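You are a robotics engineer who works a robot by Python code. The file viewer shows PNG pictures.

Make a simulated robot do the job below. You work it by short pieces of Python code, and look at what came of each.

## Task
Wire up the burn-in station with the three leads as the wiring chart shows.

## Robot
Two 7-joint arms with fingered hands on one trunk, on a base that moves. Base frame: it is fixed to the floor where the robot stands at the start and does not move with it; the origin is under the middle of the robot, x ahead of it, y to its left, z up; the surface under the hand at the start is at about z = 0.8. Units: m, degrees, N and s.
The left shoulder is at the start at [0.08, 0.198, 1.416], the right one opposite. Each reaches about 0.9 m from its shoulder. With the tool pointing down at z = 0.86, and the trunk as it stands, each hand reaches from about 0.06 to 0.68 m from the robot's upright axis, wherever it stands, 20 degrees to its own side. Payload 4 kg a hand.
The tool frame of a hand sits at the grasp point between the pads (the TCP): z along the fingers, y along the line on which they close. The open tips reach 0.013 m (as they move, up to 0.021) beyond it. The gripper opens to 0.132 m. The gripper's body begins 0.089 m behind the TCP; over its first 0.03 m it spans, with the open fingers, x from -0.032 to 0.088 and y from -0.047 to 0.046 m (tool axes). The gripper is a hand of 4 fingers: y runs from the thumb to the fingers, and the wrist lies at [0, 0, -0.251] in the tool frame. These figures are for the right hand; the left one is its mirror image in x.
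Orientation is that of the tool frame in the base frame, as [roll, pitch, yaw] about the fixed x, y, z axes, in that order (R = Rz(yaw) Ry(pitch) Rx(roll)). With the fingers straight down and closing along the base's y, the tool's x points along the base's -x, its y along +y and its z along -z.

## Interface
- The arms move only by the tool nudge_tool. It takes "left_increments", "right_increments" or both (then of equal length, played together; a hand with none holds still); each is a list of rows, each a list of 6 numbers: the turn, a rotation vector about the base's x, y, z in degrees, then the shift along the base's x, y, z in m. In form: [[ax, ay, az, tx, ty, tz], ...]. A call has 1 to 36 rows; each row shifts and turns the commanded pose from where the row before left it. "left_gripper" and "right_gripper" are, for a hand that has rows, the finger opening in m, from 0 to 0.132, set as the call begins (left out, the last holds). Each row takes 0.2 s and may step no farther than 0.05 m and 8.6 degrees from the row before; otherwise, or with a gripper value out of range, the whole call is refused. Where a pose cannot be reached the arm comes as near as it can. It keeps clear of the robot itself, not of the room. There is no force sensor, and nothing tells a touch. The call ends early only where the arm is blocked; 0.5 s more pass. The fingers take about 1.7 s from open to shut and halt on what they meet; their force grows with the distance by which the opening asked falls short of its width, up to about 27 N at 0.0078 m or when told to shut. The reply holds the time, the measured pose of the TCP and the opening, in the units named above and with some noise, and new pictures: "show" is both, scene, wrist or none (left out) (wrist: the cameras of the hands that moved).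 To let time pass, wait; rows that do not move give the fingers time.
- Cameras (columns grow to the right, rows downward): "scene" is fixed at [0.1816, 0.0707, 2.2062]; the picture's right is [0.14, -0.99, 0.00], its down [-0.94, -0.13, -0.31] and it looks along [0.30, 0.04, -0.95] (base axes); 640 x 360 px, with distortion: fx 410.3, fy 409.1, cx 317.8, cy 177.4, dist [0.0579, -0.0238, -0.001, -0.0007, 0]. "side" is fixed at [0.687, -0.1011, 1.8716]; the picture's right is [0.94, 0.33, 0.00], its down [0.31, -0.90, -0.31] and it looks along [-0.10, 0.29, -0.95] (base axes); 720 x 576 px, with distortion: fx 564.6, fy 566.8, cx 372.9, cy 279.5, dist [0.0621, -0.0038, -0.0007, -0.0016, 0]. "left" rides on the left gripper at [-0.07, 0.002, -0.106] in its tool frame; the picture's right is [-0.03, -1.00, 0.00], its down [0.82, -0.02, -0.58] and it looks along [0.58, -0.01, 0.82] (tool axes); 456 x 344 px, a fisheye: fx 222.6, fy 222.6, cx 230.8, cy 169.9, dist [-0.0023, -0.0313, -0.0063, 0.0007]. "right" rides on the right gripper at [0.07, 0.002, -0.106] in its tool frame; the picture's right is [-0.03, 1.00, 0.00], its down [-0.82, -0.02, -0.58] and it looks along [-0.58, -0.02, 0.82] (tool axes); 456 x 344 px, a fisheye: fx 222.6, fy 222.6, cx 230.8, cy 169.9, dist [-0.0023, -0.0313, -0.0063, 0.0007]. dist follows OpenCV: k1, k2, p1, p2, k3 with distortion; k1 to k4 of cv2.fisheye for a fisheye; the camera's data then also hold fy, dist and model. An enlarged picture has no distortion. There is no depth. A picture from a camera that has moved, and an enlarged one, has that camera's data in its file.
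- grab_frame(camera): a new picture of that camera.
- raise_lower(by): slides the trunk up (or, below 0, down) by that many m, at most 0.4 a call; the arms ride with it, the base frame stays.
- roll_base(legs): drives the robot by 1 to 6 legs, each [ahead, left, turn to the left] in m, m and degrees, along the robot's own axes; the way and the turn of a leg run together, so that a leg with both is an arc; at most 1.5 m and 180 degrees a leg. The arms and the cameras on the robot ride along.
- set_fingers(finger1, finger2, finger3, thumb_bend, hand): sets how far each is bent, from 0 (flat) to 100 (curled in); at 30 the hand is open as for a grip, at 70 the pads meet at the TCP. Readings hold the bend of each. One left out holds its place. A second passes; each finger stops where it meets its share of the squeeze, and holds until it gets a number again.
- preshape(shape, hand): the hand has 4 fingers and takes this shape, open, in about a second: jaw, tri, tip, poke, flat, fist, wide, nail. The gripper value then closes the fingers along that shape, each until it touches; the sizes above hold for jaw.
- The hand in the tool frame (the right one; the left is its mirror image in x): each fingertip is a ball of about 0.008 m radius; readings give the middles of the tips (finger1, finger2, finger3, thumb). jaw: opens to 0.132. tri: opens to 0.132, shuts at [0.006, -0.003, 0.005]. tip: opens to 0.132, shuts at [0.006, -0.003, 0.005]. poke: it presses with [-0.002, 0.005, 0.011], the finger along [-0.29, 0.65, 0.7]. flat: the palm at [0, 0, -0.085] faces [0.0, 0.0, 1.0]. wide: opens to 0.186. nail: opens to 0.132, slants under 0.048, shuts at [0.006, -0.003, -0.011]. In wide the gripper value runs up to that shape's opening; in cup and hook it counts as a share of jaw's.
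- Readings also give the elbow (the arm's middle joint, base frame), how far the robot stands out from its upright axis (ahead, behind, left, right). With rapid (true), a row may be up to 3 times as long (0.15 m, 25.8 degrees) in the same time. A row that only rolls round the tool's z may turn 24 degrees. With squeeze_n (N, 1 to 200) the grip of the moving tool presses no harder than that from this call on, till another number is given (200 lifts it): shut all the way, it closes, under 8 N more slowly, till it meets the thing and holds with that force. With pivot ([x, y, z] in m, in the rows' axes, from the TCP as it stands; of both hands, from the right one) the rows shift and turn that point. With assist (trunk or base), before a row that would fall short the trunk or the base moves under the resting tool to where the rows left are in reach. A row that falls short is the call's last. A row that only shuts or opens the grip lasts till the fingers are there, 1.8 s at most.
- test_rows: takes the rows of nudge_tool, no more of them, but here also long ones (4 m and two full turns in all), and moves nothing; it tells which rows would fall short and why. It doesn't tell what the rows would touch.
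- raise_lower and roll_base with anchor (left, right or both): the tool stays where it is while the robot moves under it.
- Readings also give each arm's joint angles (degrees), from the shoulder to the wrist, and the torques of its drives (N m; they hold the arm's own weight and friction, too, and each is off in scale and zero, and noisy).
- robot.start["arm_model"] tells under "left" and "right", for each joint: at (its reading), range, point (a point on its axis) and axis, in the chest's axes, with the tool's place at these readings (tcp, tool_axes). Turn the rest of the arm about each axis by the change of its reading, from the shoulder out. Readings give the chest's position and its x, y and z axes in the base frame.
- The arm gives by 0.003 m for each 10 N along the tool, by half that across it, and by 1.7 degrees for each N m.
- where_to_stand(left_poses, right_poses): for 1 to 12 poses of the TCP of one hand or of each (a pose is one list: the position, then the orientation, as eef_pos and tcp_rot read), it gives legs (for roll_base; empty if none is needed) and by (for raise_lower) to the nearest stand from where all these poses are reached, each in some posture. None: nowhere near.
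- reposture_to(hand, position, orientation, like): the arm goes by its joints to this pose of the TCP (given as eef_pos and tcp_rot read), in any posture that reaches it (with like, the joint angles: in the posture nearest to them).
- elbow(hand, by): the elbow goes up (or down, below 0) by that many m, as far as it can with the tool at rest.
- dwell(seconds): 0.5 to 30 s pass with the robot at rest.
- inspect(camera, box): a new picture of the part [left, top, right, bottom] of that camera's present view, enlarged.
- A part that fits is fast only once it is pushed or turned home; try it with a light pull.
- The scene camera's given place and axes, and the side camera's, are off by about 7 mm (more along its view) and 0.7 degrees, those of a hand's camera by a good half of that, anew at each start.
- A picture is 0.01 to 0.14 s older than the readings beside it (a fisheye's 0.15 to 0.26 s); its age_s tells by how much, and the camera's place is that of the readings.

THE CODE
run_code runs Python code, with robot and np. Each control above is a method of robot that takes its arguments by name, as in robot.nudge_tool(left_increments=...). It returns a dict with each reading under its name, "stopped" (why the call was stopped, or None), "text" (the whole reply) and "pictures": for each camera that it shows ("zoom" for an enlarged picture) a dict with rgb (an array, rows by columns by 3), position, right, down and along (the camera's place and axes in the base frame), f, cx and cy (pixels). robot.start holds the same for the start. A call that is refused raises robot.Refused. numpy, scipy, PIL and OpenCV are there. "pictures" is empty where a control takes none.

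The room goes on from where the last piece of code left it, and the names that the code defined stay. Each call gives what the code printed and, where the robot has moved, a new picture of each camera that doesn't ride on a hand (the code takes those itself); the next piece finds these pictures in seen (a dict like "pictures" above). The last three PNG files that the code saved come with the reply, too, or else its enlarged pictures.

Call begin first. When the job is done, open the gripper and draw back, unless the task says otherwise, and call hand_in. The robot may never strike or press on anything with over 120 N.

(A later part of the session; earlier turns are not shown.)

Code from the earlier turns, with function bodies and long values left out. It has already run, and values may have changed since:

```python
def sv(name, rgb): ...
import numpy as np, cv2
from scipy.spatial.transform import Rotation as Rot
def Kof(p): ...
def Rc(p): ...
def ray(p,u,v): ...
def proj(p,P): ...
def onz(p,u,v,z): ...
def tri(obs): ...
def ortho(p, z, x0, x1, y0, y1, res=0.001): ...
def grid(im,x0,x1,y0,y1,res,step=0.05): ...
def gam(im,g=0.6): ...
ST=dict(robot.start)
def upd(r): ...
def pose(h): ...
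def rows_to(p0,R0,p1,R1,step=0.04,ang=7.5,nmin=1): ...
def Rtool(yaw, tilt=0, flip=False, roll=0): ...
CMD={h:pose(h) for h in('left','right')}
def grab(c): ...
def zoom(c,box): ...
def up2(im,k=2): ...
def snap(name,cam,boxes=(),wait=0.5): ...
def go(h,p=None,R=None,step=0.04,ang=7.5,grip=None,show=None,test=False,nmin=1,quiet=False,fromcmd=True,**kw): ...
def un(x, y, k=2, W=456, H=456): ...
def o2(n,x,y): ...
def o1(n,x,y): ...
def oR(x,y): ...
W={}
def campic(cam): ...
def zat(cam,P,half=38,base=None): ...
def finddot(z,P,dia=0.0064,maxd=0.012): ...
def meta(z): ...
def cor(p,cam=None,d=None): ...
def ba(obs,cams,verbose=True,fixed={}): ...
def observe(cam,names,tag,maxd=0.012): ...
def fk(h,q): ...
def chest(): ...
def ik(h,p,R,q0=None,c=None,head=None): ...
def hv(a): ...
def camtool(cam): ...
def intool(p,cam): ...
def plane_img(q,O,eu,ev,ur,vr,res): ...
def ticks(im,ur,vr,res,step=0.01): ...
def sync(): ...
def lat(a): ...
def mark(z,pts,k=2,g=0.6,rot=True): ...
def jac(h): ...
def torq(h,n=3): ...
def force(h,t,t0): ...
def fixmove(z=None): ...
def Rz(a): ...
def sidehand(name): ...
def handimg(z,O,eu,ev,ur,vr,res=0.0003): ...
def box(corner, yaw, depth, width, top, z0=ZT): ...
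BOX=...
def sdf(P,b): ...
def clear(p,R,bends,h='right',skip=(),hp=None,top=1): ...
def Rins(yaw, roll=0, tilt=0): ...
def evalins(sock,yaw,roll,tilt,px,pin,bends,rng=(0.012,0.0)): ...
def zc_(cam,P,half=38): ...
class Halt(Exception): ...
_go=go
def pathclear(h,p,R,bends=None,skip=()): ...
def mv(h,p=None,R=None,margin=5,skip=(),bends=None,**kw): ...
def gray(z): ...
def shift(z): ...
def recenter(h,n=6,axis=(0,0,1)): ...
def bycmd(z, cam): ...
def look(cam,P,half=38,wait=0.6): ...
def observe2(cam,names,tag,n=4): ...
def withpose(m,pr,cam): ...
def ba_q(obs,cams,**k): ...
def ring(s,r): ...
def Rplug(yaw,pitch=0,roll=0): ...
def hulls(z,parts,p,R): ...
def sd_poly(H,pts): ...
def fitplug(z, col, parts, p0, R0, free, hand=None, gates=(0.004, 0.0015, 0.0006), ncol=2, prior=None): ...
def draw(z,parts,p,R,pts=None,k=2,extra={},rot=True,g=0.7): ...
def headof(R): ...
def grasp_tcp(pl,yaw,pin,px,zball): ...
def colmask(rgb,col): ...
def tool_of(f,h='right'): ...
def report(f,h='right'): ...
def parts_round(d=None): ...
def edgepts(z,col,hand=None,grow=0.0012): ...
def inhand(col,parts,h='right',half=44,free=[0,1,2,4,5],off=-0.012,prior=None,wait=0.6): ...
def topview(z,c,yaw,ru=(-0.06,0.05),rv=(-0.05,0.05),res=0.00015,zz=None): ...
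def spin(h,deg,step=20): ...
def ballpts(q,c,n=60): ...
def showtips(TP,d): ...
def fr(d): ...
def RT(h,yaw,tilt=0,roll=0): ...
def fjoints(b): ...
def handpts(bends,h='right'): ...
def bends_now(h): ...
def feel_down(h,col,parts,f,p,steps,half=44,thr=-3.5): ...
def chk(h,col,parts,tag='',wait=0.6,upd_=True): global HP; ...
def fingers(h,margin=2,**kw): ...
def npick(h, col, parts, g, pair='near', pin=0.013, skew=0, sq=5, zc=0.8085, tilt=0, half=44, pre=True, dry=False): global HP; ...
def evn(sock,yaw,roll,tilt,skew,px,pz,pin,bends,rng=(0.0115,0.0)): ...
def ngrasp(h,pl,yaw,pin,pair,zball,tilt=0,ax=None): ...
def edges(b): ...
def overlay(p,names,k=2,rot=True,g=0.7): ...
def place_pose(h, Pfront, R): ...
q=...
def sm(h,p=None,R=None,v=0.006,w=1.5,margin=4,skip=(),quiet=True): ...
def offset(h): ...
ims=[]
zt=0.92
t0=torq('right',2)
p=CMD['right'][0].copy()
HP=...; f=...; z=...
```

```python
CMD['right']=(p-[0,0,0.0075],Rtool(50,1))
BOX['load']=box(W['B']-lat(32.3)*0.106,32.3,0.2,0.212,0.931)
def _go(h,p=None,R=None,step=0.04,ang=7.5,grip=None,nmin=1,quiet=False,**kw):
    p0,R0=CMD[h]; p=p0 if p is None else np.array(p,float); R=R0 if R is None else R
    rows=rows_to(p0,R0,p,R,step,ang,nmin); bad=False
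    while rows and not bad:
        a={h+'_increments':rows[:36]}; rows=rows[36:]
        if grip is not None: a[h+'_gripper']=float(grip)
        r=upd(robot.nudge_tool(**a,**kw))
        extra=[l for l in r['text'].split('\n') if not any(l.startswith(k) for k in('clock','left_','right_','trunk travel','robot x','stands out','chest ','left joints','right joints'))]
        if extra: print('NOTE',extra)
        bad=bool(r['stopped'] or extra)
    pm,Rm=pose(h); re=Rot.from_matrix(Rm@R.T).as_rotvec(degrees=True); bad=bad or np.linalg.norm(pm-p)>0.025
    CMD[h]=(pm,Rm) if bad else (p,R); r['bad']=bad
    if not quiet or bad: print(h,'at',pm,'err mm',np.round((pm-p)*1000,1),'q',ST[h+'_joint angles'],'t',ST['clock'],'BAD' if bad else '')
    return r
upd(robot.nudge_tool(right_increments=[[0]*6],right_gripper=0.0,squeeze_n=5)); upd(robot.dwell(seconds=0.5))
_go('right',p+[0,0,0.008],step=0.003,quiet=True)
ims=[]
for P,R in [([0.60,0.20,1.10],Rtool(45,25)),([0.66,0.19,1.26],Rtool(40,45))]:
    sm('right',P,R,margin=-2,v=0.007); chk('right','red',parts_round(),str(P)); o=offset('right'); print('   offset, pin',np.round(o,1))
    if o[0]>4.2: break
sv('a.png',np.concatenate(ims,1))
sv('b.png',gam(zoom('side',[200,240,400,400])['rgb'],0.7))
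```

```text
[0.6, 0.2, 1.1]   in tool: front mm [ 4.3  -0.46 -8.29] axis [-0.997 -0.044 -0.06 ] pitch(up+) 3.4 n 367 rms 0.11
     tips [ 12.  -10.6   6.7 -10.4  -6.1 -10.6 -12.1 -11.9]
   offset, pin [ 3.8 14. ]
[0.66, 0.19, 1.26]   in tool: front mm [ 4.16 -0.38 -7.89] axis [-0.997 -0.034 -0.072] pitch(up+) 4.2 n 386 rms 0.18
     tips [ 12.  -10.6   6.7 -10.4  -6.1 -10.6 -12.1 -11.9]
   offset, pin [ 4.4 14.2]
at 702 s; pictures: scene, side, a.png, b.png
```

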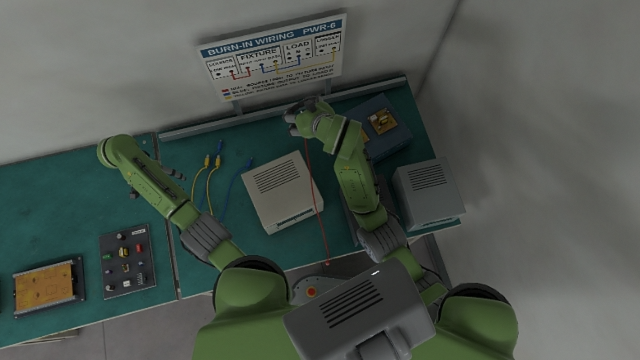

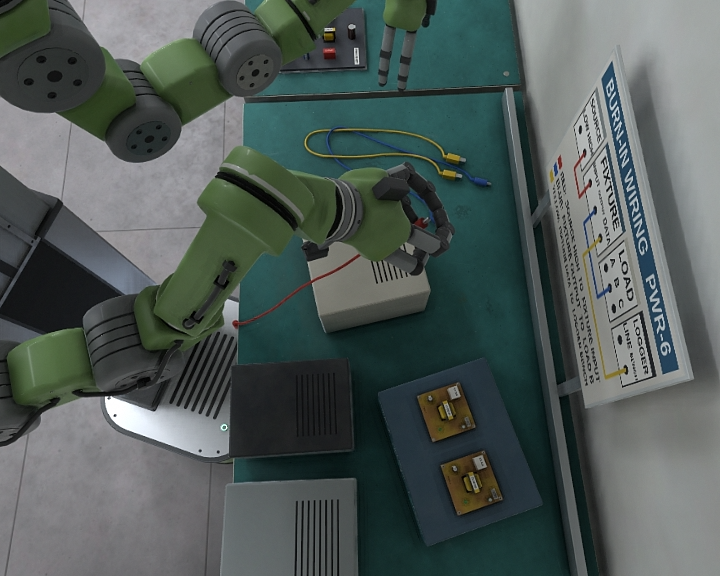

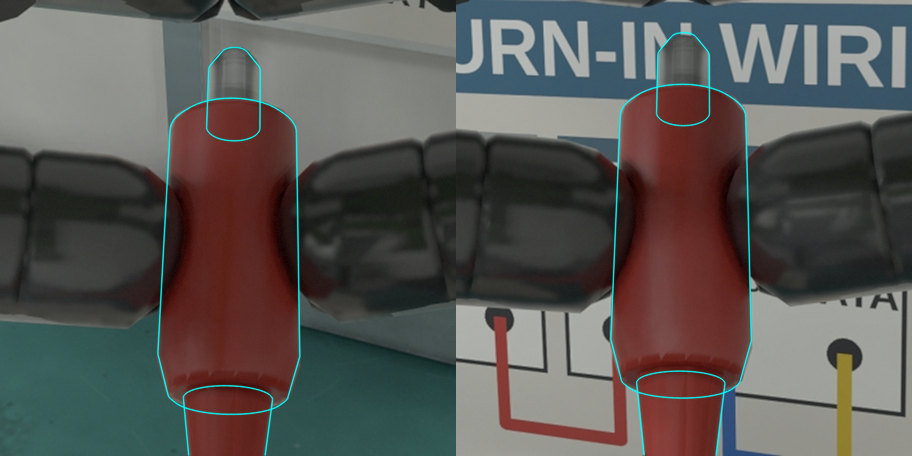

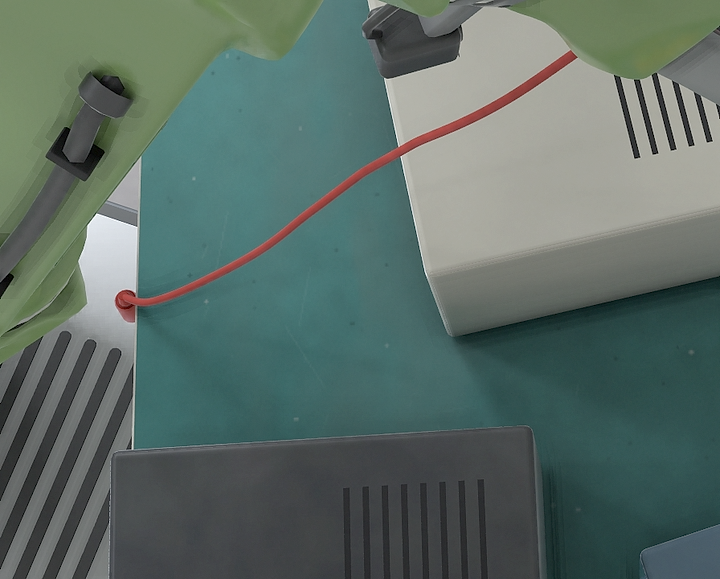

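```python
ims=[]
sm('right',[0.71,0.20,1.325],Rtool(40,55),v=0.005); chk('right','red',parts_round(),'top'); print(np.round(offset('right'),1))
sv('a.png',ims[0])
sv('b.png',gam(zoom('side',[200,240,400,400])['rgb'],0.7))
```

```text
top   in tool: front mm [ 4.21 -0.67 -7.39] axis [-0.998 -0.033 -0.059] pitch(up+) 3.4 n 365 rms 0.08
     tips [ 10.3 -10.5   6.7 -10.4  -6.1 -10.6 -12.1 -11.9]
[ 4.6 14.3]
at 708 s; pictures: scene, side, a.png, b.png
```

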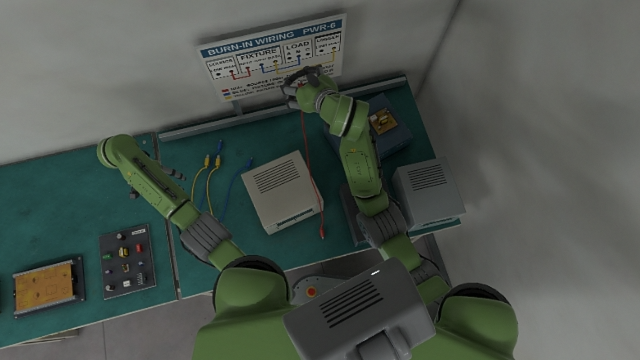

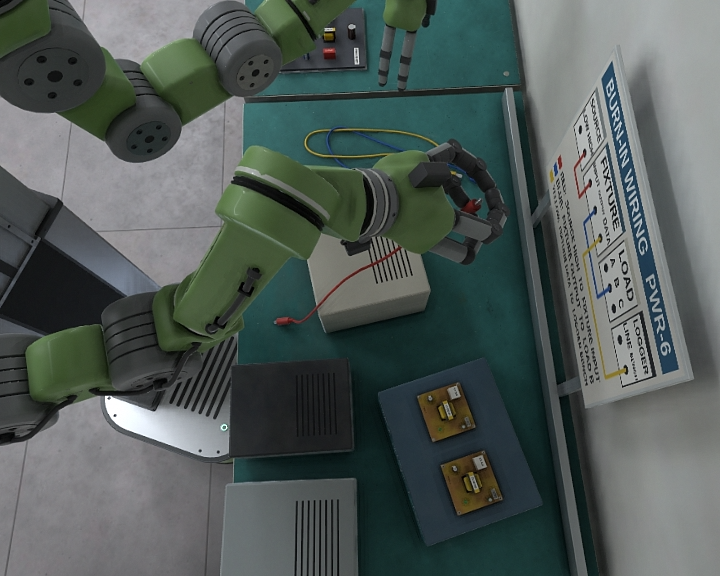

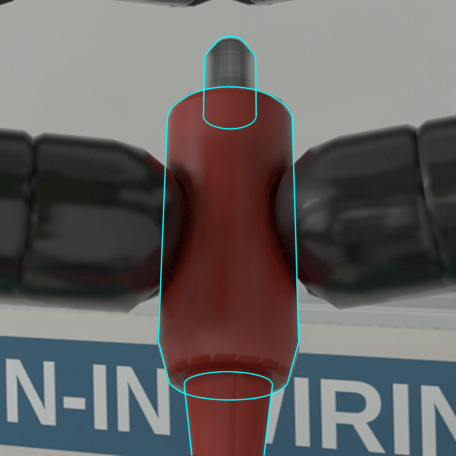

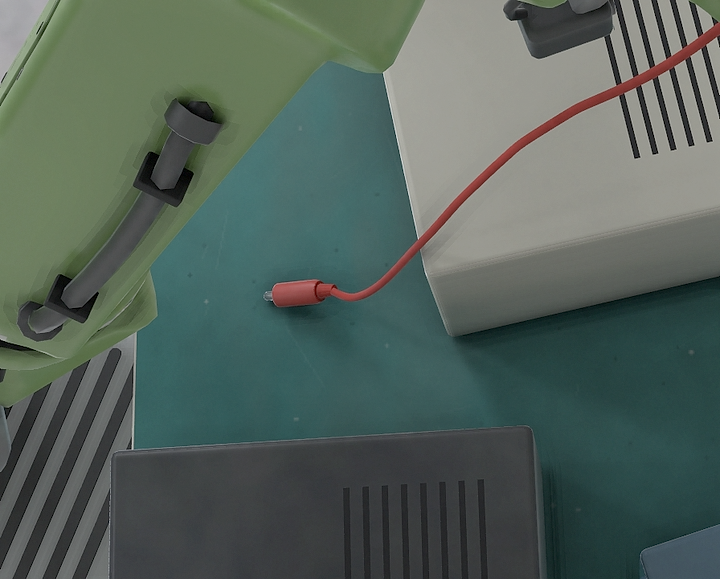

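```python
ims=[]
sm('right',[0.71,0.26,1.10],Rtool(35,35),v=0.007); chk('right','red',parts_round(),'mid'); print(np.round(offset('right'),1))
sm('right',[0.65,0.255,0.975],Rtool(15,12),v=0.006); chk('right','red',parts_round(),'low'); print(np.round(offset('right'),1))
print(ik('right',[0.63,0.235,0.93],Rtool(0,3)))
sv('a.png',np.concatenate(ims,1)); sv('b.png',np.rot90(up2(gam(grab('right')['rgb'],0.7)),2))
```

```text
mid   in tool: front mm [ 4.09 -0.74 -7.19] axis [-0.996 -0.035 -0.079] pitch(up+) 4.6 n 380 rms 0.10
     tips [ 11.1 -10.7   6.7 -10.4  -6.1 -10.6 -12.1 -11.9]
[ 5.3 14.5]
low   in tool: front mm [ 4.05 -0.72 -7.  ] axis [-0.997 -0.033 -0.068] pitch(up+) 3.9 n 339 rms 0.12
     tips [ 11.1 -10.7   6.7 -10.4  -6.1 -10.6 -12.1 -11.9]
[ 5.3 14.5]
(array([-45.,  53.,   9.,  29., 144., 108., 101.]), np.float64(0.0), np.float64(0.0))
at 725 s; pictures: scene, side, a.png, b.png
```

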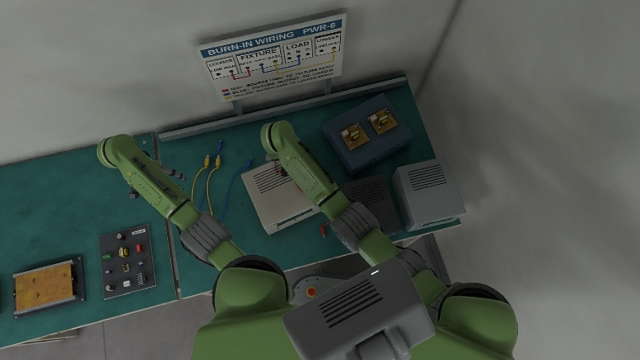

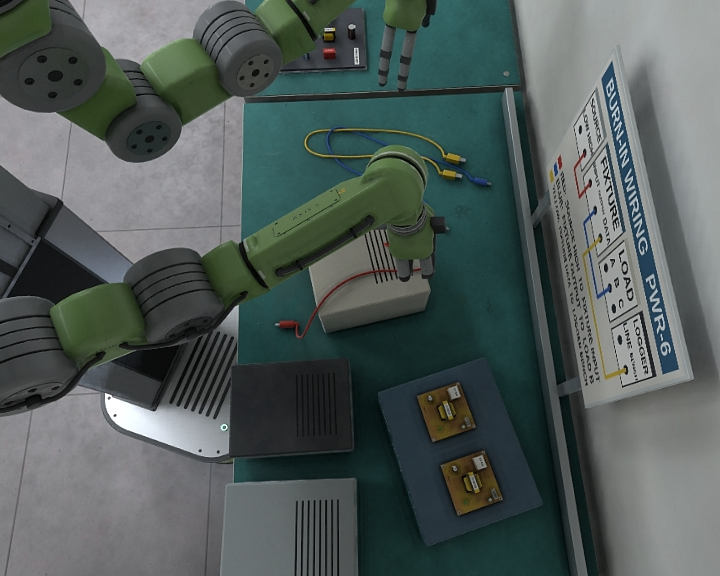

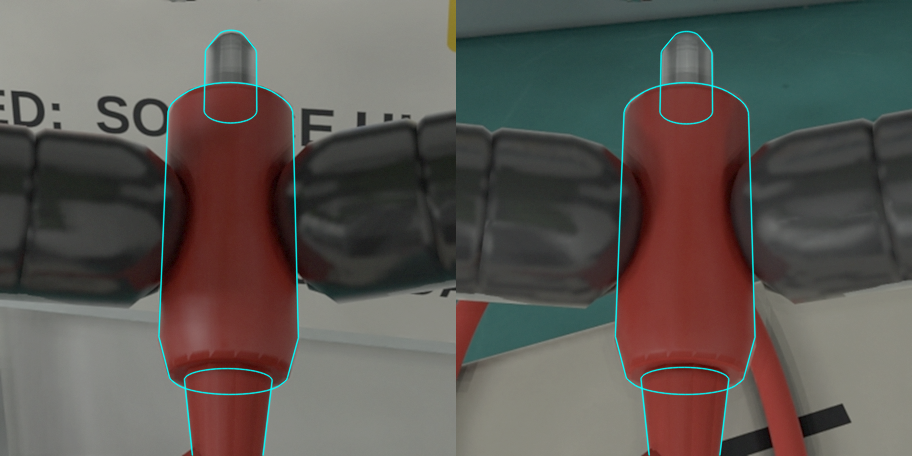

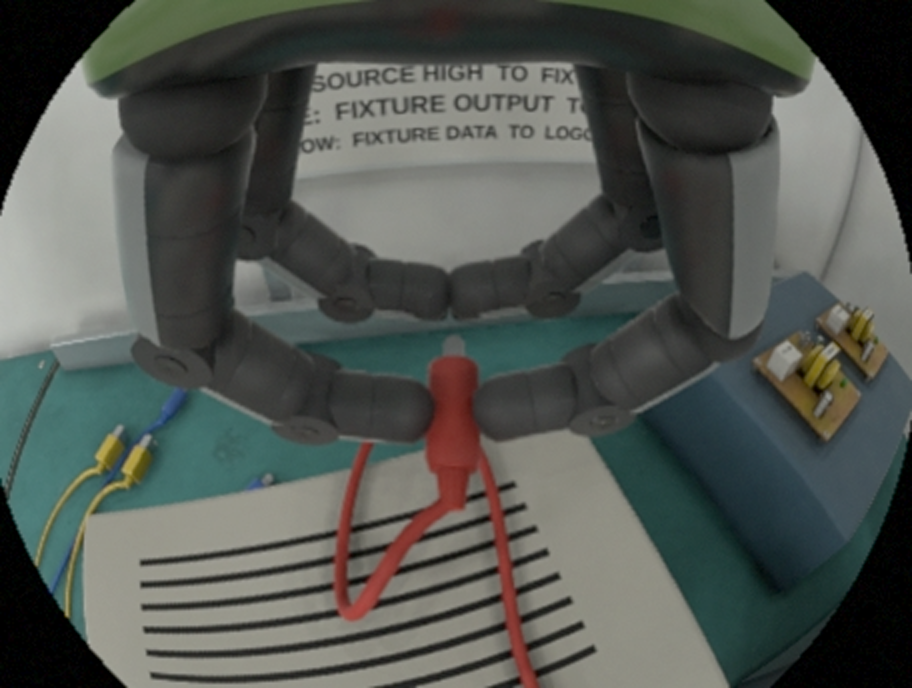

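```python
ims=[]
print(ik('right',[0.545,0.285,0.93],Rtool(85,2)))
sm('right',[0.545,0.285,0.95],Rtool(85,2),v=0.005); chk('right','red',parts_round(),'swing'); print(np.round(offset('right'),1))
sv('b.png',np.rot90(up2(gam(grab('right')['rgb'],0.7)),2))
```

```text
(array([-53.,  43.,  23.,  26., 145., 111.,  22.]), np.float64(0.0), np.float64(0.0))
swing   in tool: front mm [ 4.57 -0.93 -7.98] axis [-0.992 -0.037 -0.123] pitch(up+) 7.1 n 337 rms 0.16
     tips [ 11.1 -10.7   6.7 -10.4  -6.1 -10.6 -12.1 -11.9]
[ 5.1 14. ]
at 738 s; pictures: scene, side, b.png
```

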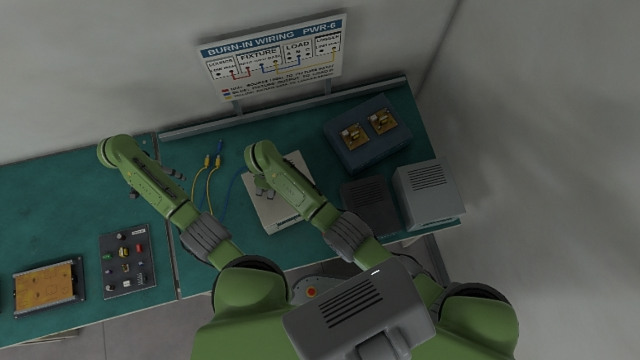

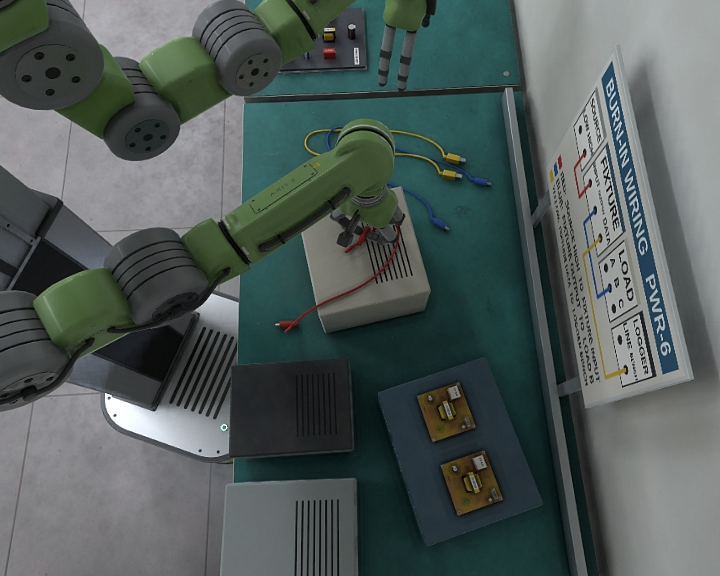

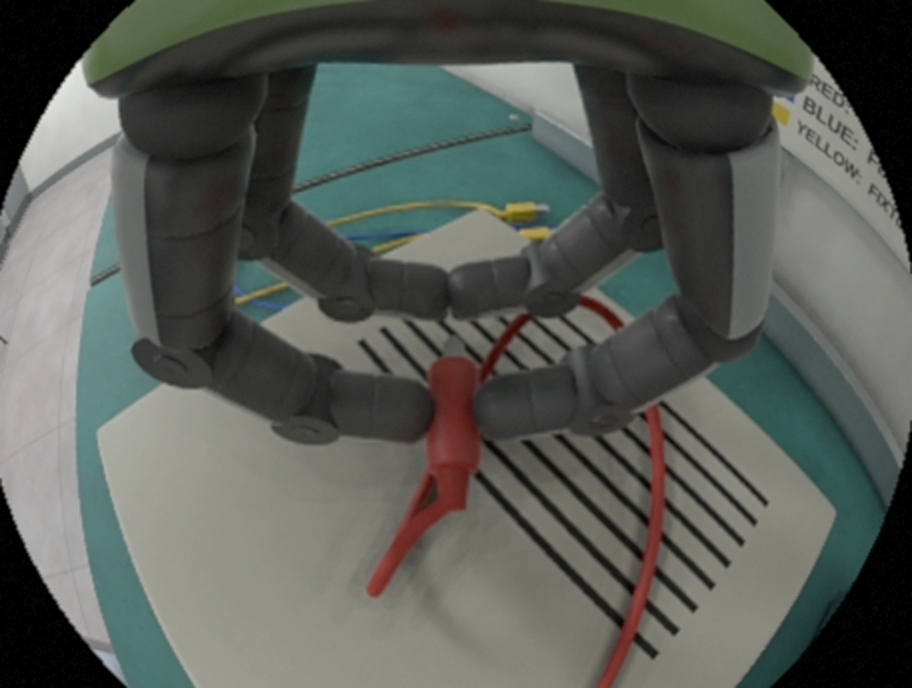

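```python
ims=[]
sm('right',[0.475,0.275,0.95],Rtool(125,2),v=0.005,w=2); chk('right','red',parts_round(),'swing'); print(np.round(offset('right'),1),ST['right_joint angles'])
sv('b.png',np.rot90(up2(gam(grab('right')['rgb'],0.7)),2))
```

```text
swing   in tool: front mm [ 4.03 -0.75 -6.6 ] axis [-0.997 -0.028 -0.068] pitch(up+) 3.9 n 362 rms 0.11
     tips [ 11.1 -10.7   6.7 -10.4  -6.1 -10.6 -12.1 -11.9]
[ 5.7 14.5] [-57.9, 22.6, 46.2, 31.6, 139.1, 123.7, -19.5]
at 746 s; pictures: scene, side, b.png
```

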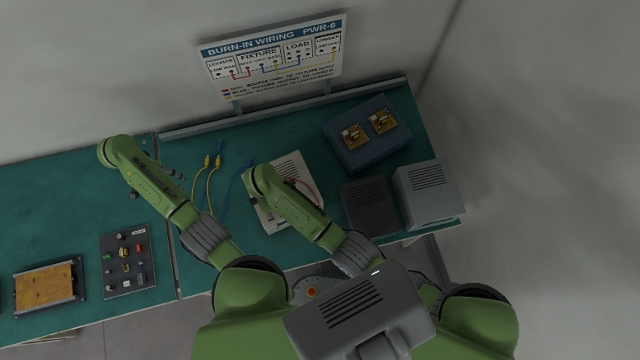

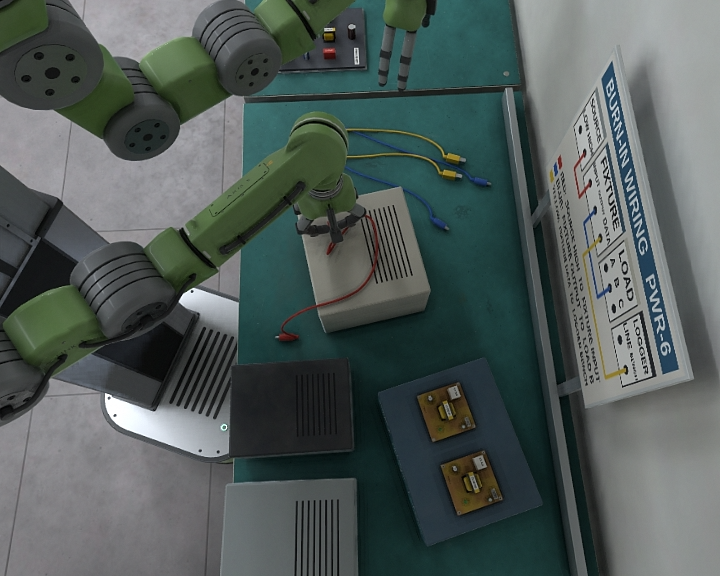

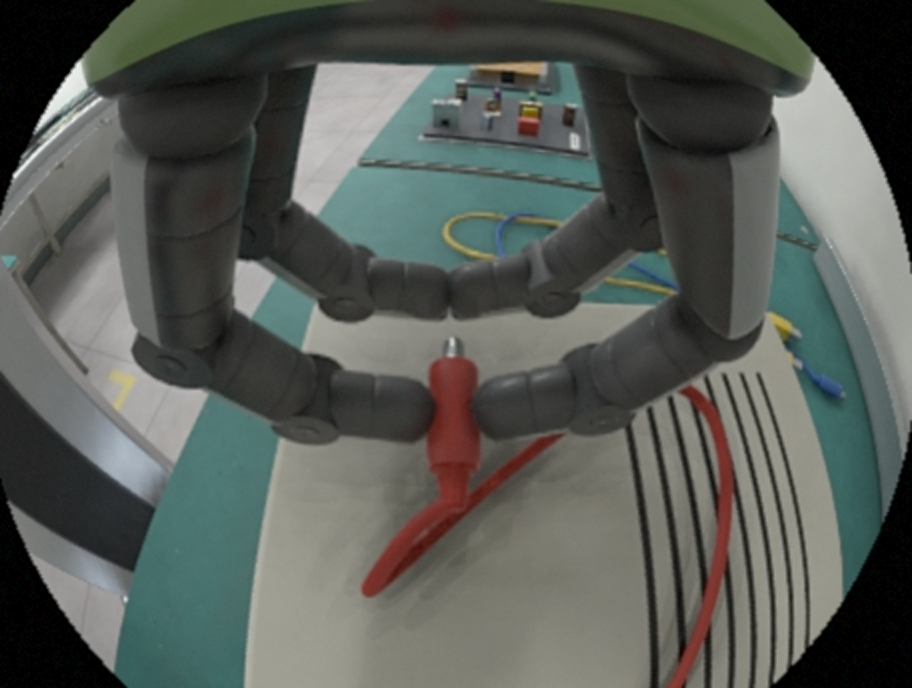

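```python
ims=[]
sm('right',[0.455,0.287,0.94],Rtool(140,1),v=0.003,w=2)
sm('right',[0.455,0.287,0.9295],Rtool(140,1),v=0.002,margin=-2)
chk('right','red',parts_round(),'down')
upd(robot.nudge_tool(right_increments=[[0]*6],right_gripper=0.018)); upd(robot.dwell(seconds=0.5))
sv('a.png',np.rot90(up2(gam(grab('right')['rgb'],0.7)),2))
mv('right',CMD['right'][0]+[0,0,0.05],margin=-2,step=0.01)
upd(robot.preshape(shape='jaw',hand='right')); upd(robot.dwell(seconds=0.5))
sv('b.png',np.rot90(up2(gam(grab('right')['rgb'],0.7)),2))
```

```text
down   in tool: front mm [ 4.82 -0.52 -6.3 ] axis [-0.997 -0.036  0.066] pitch(up+) -3.8 n 361 rms 0.09
     tips [ 11.1 -10.7   6.7 -10.4  -6.1 -10.6 -12.1 -11.9]
right at [0.4553 0.283  0.9802] err mm [ 0.3 -4.   0.7] q [-60.8, 23.3, 50.9, 29.5, 134.4, 129.5, -35.4] t 759.8
at 761 s; pictures: scene, side, a.png, b.png
```

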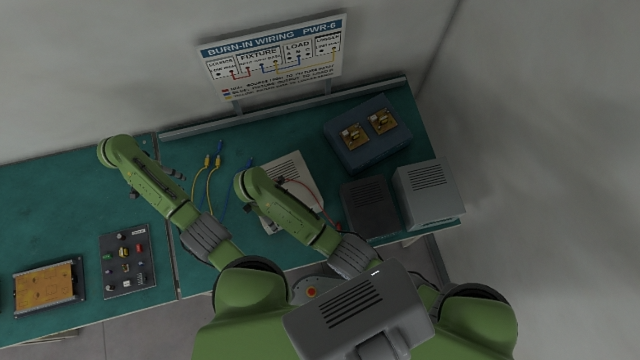

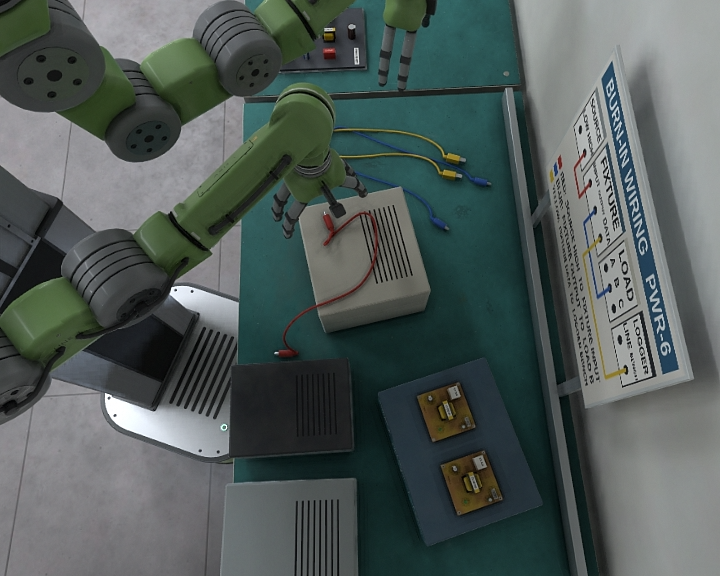

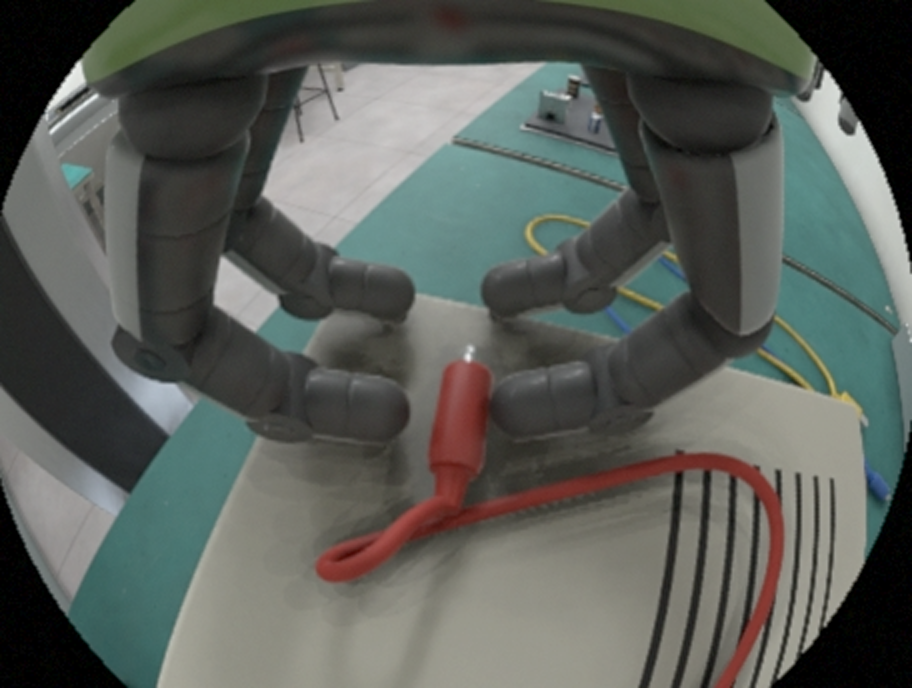

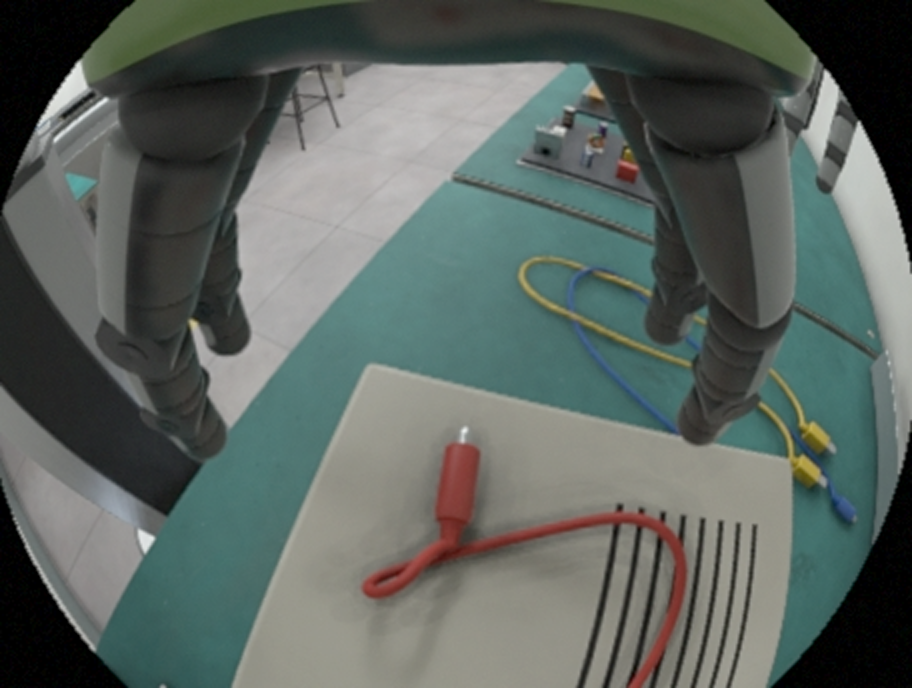

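```python
recenter('right',8); ZL=0.930
P0=f['p'].copy() if False else CMD['right'][0]-hv(140)*0.004; P0[2]=ZL+0.0065
z=look('right',P0-hv(140)*0.015,50); g=fitplug(z,'red',parts_round(),P0,Rplug(134),[0,1,5],gates=(0.006,0.003,0.0015,0.0006)); g5=fitplug(z,'red',parts_round(),g['p'],g['R'],[0,1,2,4,5]); print(g['p'],headof(g['R']),g['n'],g['rms'],g5['p'],headof(g5['R']))
upd(robot.nudge_tool(right_increments=[[0]*6],right_gripper=0.021)); upd(robot.dwell(seconds=0.5))
ims=[]
z,fa=npick('right','red',parts_round(),g,sq=6,zc=ZL+0.009,tilt=1.0,pin=0.0125,dry=True)
f5=fitplug(z,'red',parts_round(),fa['p'],fa['R'],[0,1,2,4,5],hand='right'); report(f5)
sv('a.png',draw(z,parts_round(),f5['p'],f5['R'],f5['pts']))
```

```text
recenter [-0.7 -3.4  0.1] [ 0.29 -0.12 -0.11] sd [0.7 0.6 0.5]
[0.4615 0.2839 0.9365] (np.float64(129.96033082517556), np.float64(0.0)) 381 0.1559202880514053 [0.4612 0.2842 0.9348] (np.float64(130.2186852135744), np.float64(-3.8655279212072604))
  in tool: front mm [ 6.14 -0.03 27.71] axis [-1.     0.004  0.017] pitch(up+) -1.0 n 484 rms 0.13
  in tool: front mm [ 5.68 -1.38 13.72] axis [-1.     0.005  0.017] pitch(up+) -1.0 n 531 rms 0.10
1.5 [-0.3 -1.3  0.1] meas z 0.9463 plug in tool [6.08 0.99 8.75] tips z [0.0051 0.0044 0.0046 0.0044]
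0.3 [-0.4 -3.7 -0.1] meas z 0.945 plug in tool [ 8.38 -0.88  8.1 ] tips z [0.0051 0.0044 0.0046 0.0049]
-0.9 [-0.1 -0.2 -2.5] meas z 0.9444 plug in tool [ 6.72 -1.66  8.26] tips z [0.0051 0.0044 0.0046 0.0049]
  in tool: front mm [ 6.73 -1.65  8.35] axis [-0.995 -0.1    0.028] pitch(up+) -1.6 n 558 rms 0.10
at 778 s; pictures: scene, side, a.png
```

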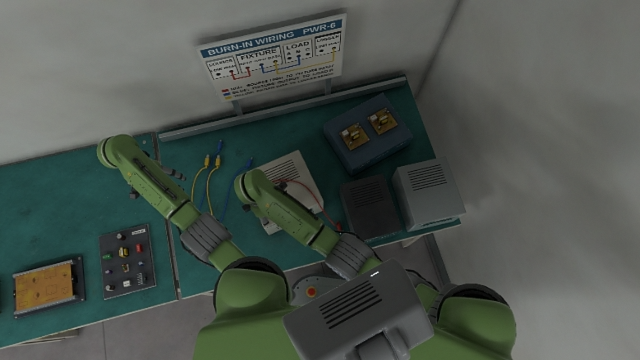

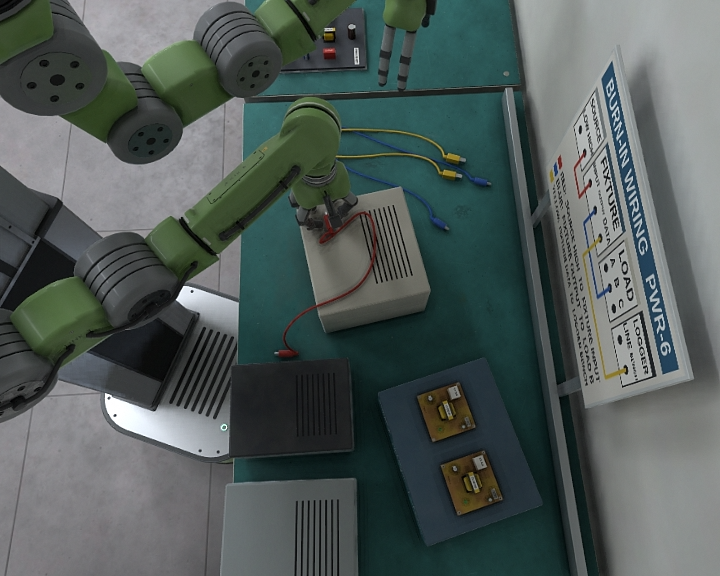

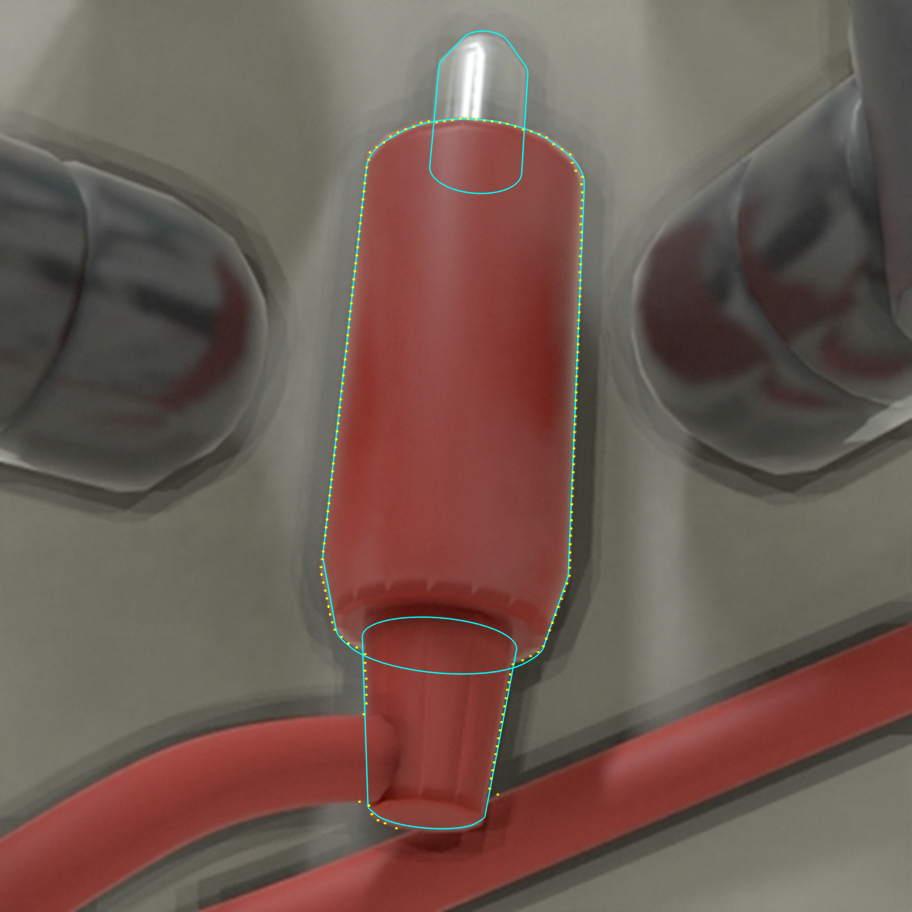

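```python
import inspect as _i
a=grab('scene'); b=grab('side'); c=grab('right')
sv('a.png',up2(gam(a['rgb'],0.8),2)); sv('b.png',up2(gam(b['rgb'],0.8),2)); sv('c.png',up2(gam(c['rgb'],0.7),2))
```

```text
at 779 s; pictures: a.png, b.png, c.png
```

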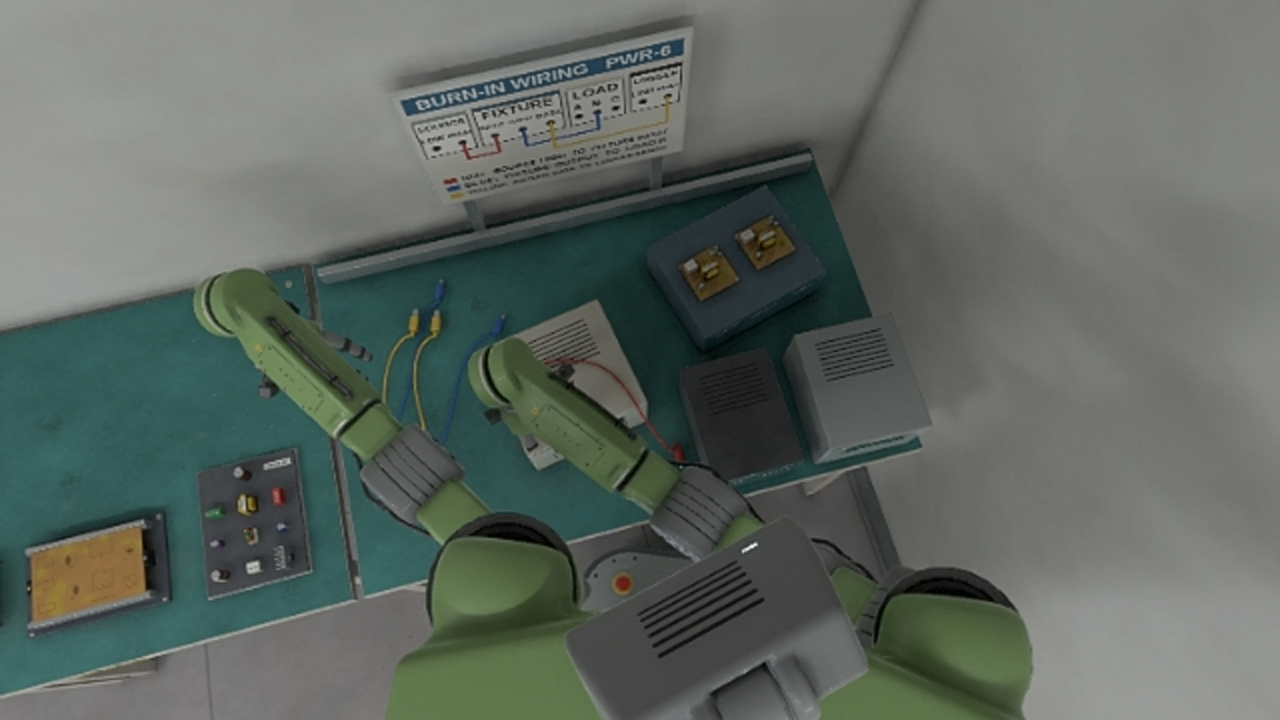

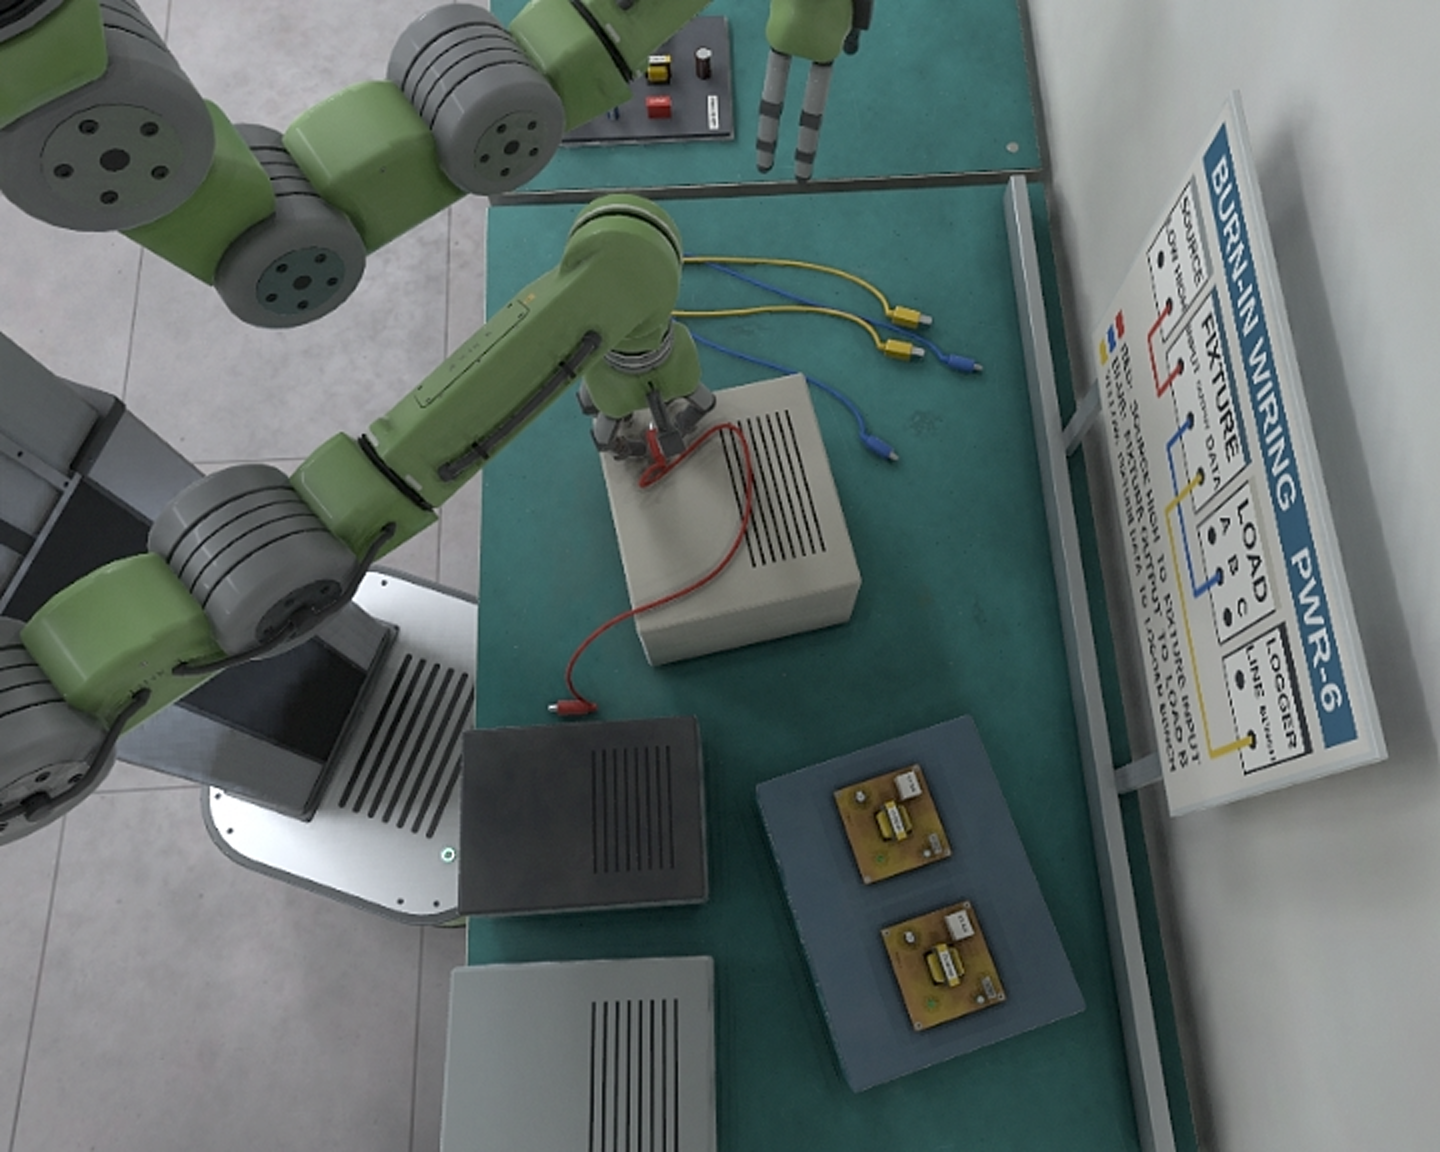

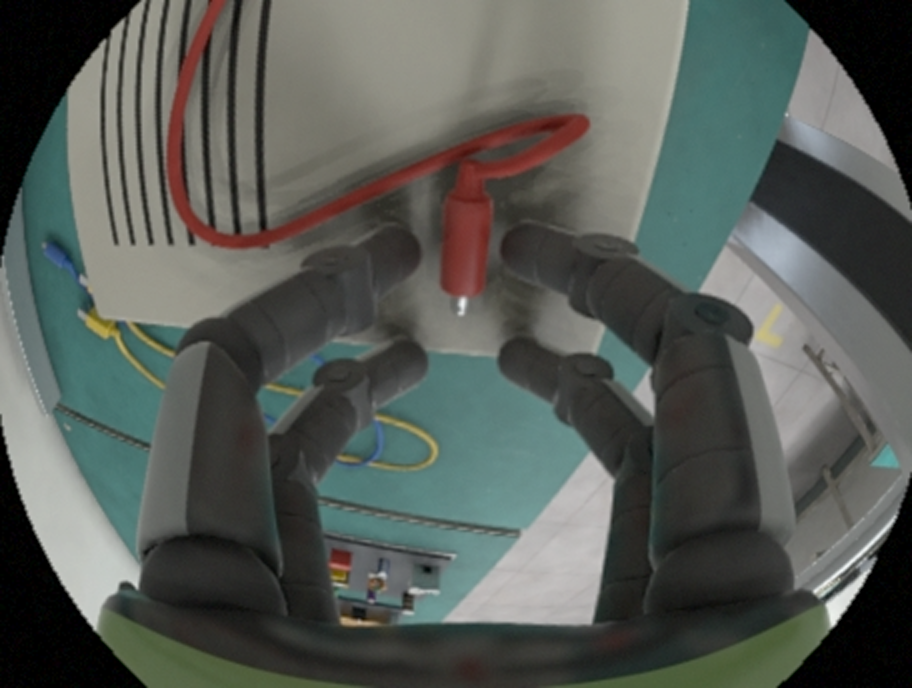

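```python
PR=parts_round(); ims=[]
chk('right','red',PR,'before')
upd(robot.nudge_tool(right_increments=[[0]*6],right_gripper=0.0,squeeze_n=6))
chk('right','red',PR,'shut',1.0); print(offset('right'),ST['right_bend'])
sv('a.png',np.hstack(ims))
```

```text
before   in tool: front mm [5.56 0.68 8.16] axis [-0.996 -0.086 -0.023] pitch(up+) 1.3 n 596 rms 0.12
     tips [ 17.7   5.1  17.7   4.4 -18.5   4.6 -18.9   4.5]
shut   in tool: front mm [ 5.34 -0.52  7.48] axis [-0.998 -0.051 -0.032] pitch(up+) 1.8 n 441 rms 0.14
     tips [ 11.3   3.9   4.5   4.9  -5.8   4.5 -12.1   5.3]
(np.float64(3.2778133292534086), np.float64(12.628879929256673)) [68.0, 71.0, 71.0, 67.0]
at 782 s; pictures: scene, side, a.png
```

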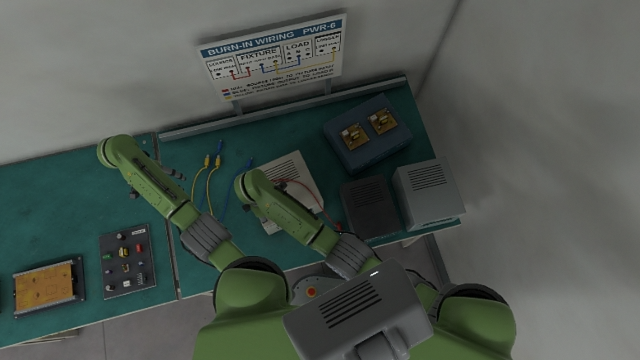

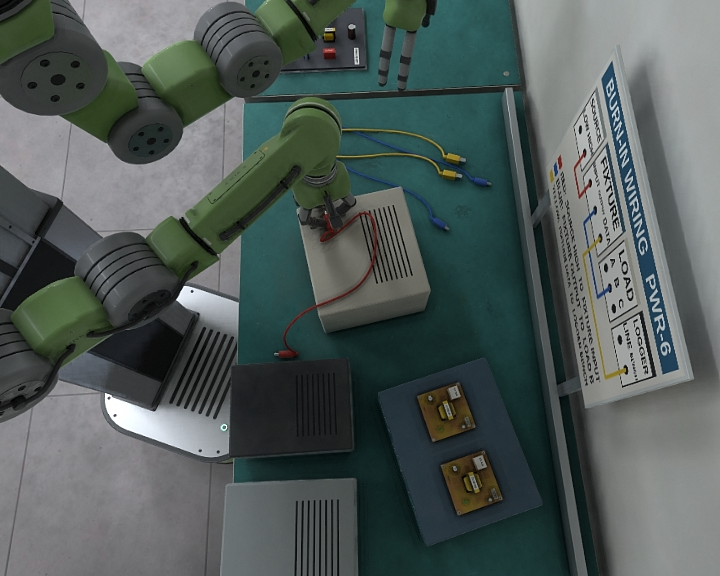

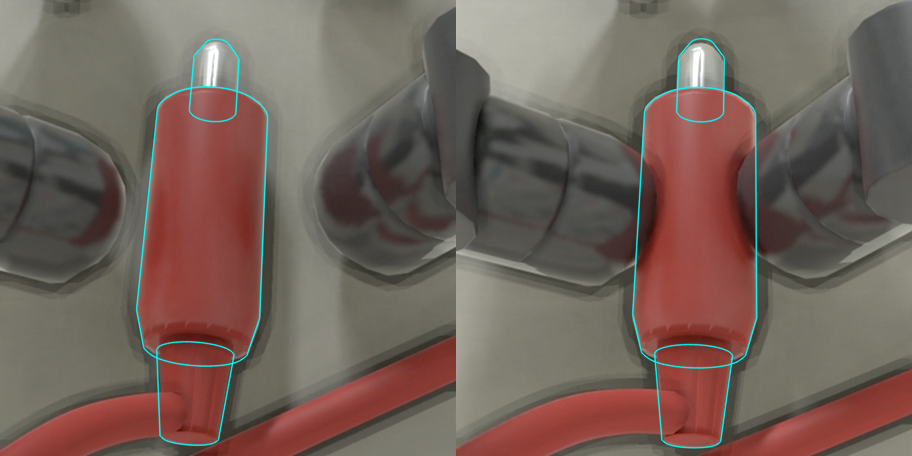

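```python
ims=[]
p,R=CMD['right']
sm('right',p+[0,0,0.012],R,v=0.002,margin=-3)
chk('right','red',PR,'lifted'); print(offset('right'))
c0,Ax,hs=BOX['load']; corner=c0-Ax[0]*hs[0]-Ax[1]*hs[1]; corner[2]=ZL; print(corner)
yw=167.3; R2=RT('right',yw)
pin=offset('right')[1]/1000
Pf=corner-hv(yw)*0.008+hv(yw)*pin+[0,0,0.0065+0.012]
p2=place_pose('right',Pf,R2); print(p2)
print(robot.test_rows(right_increments=rows_to(*CMD['right'],p2,R2,0.04,7.5,1))['text'][:400])
sv('a.png',np.hstack(ims))
```

```text
lifted   in tool: front mm [ 5.08 -0.36  9.2 ] axis [-0.999 -0.046  0.016] pitch(up+) -0.9 n 415 rms 0.13
     tips [ 11.3   3.9   6.5   5.6  -7.2   3.  -12.1   5.3]
(np.float64(4.393776036162195), np.float64(12.887113957354694))
[0.4018 0.2829 0.93  ]
[0.392  0.2847 0.9577]
every row is in reach
right fingertips at the last pose, as now bent (base frame): [[0.407, 0.269, 0.953], [0.373, 0.283, 0.953], [0.376, 0.295, 0.953], [0.412, 0.292, 0.952]]
at 785 s; pictures: scene, side, a.png
```

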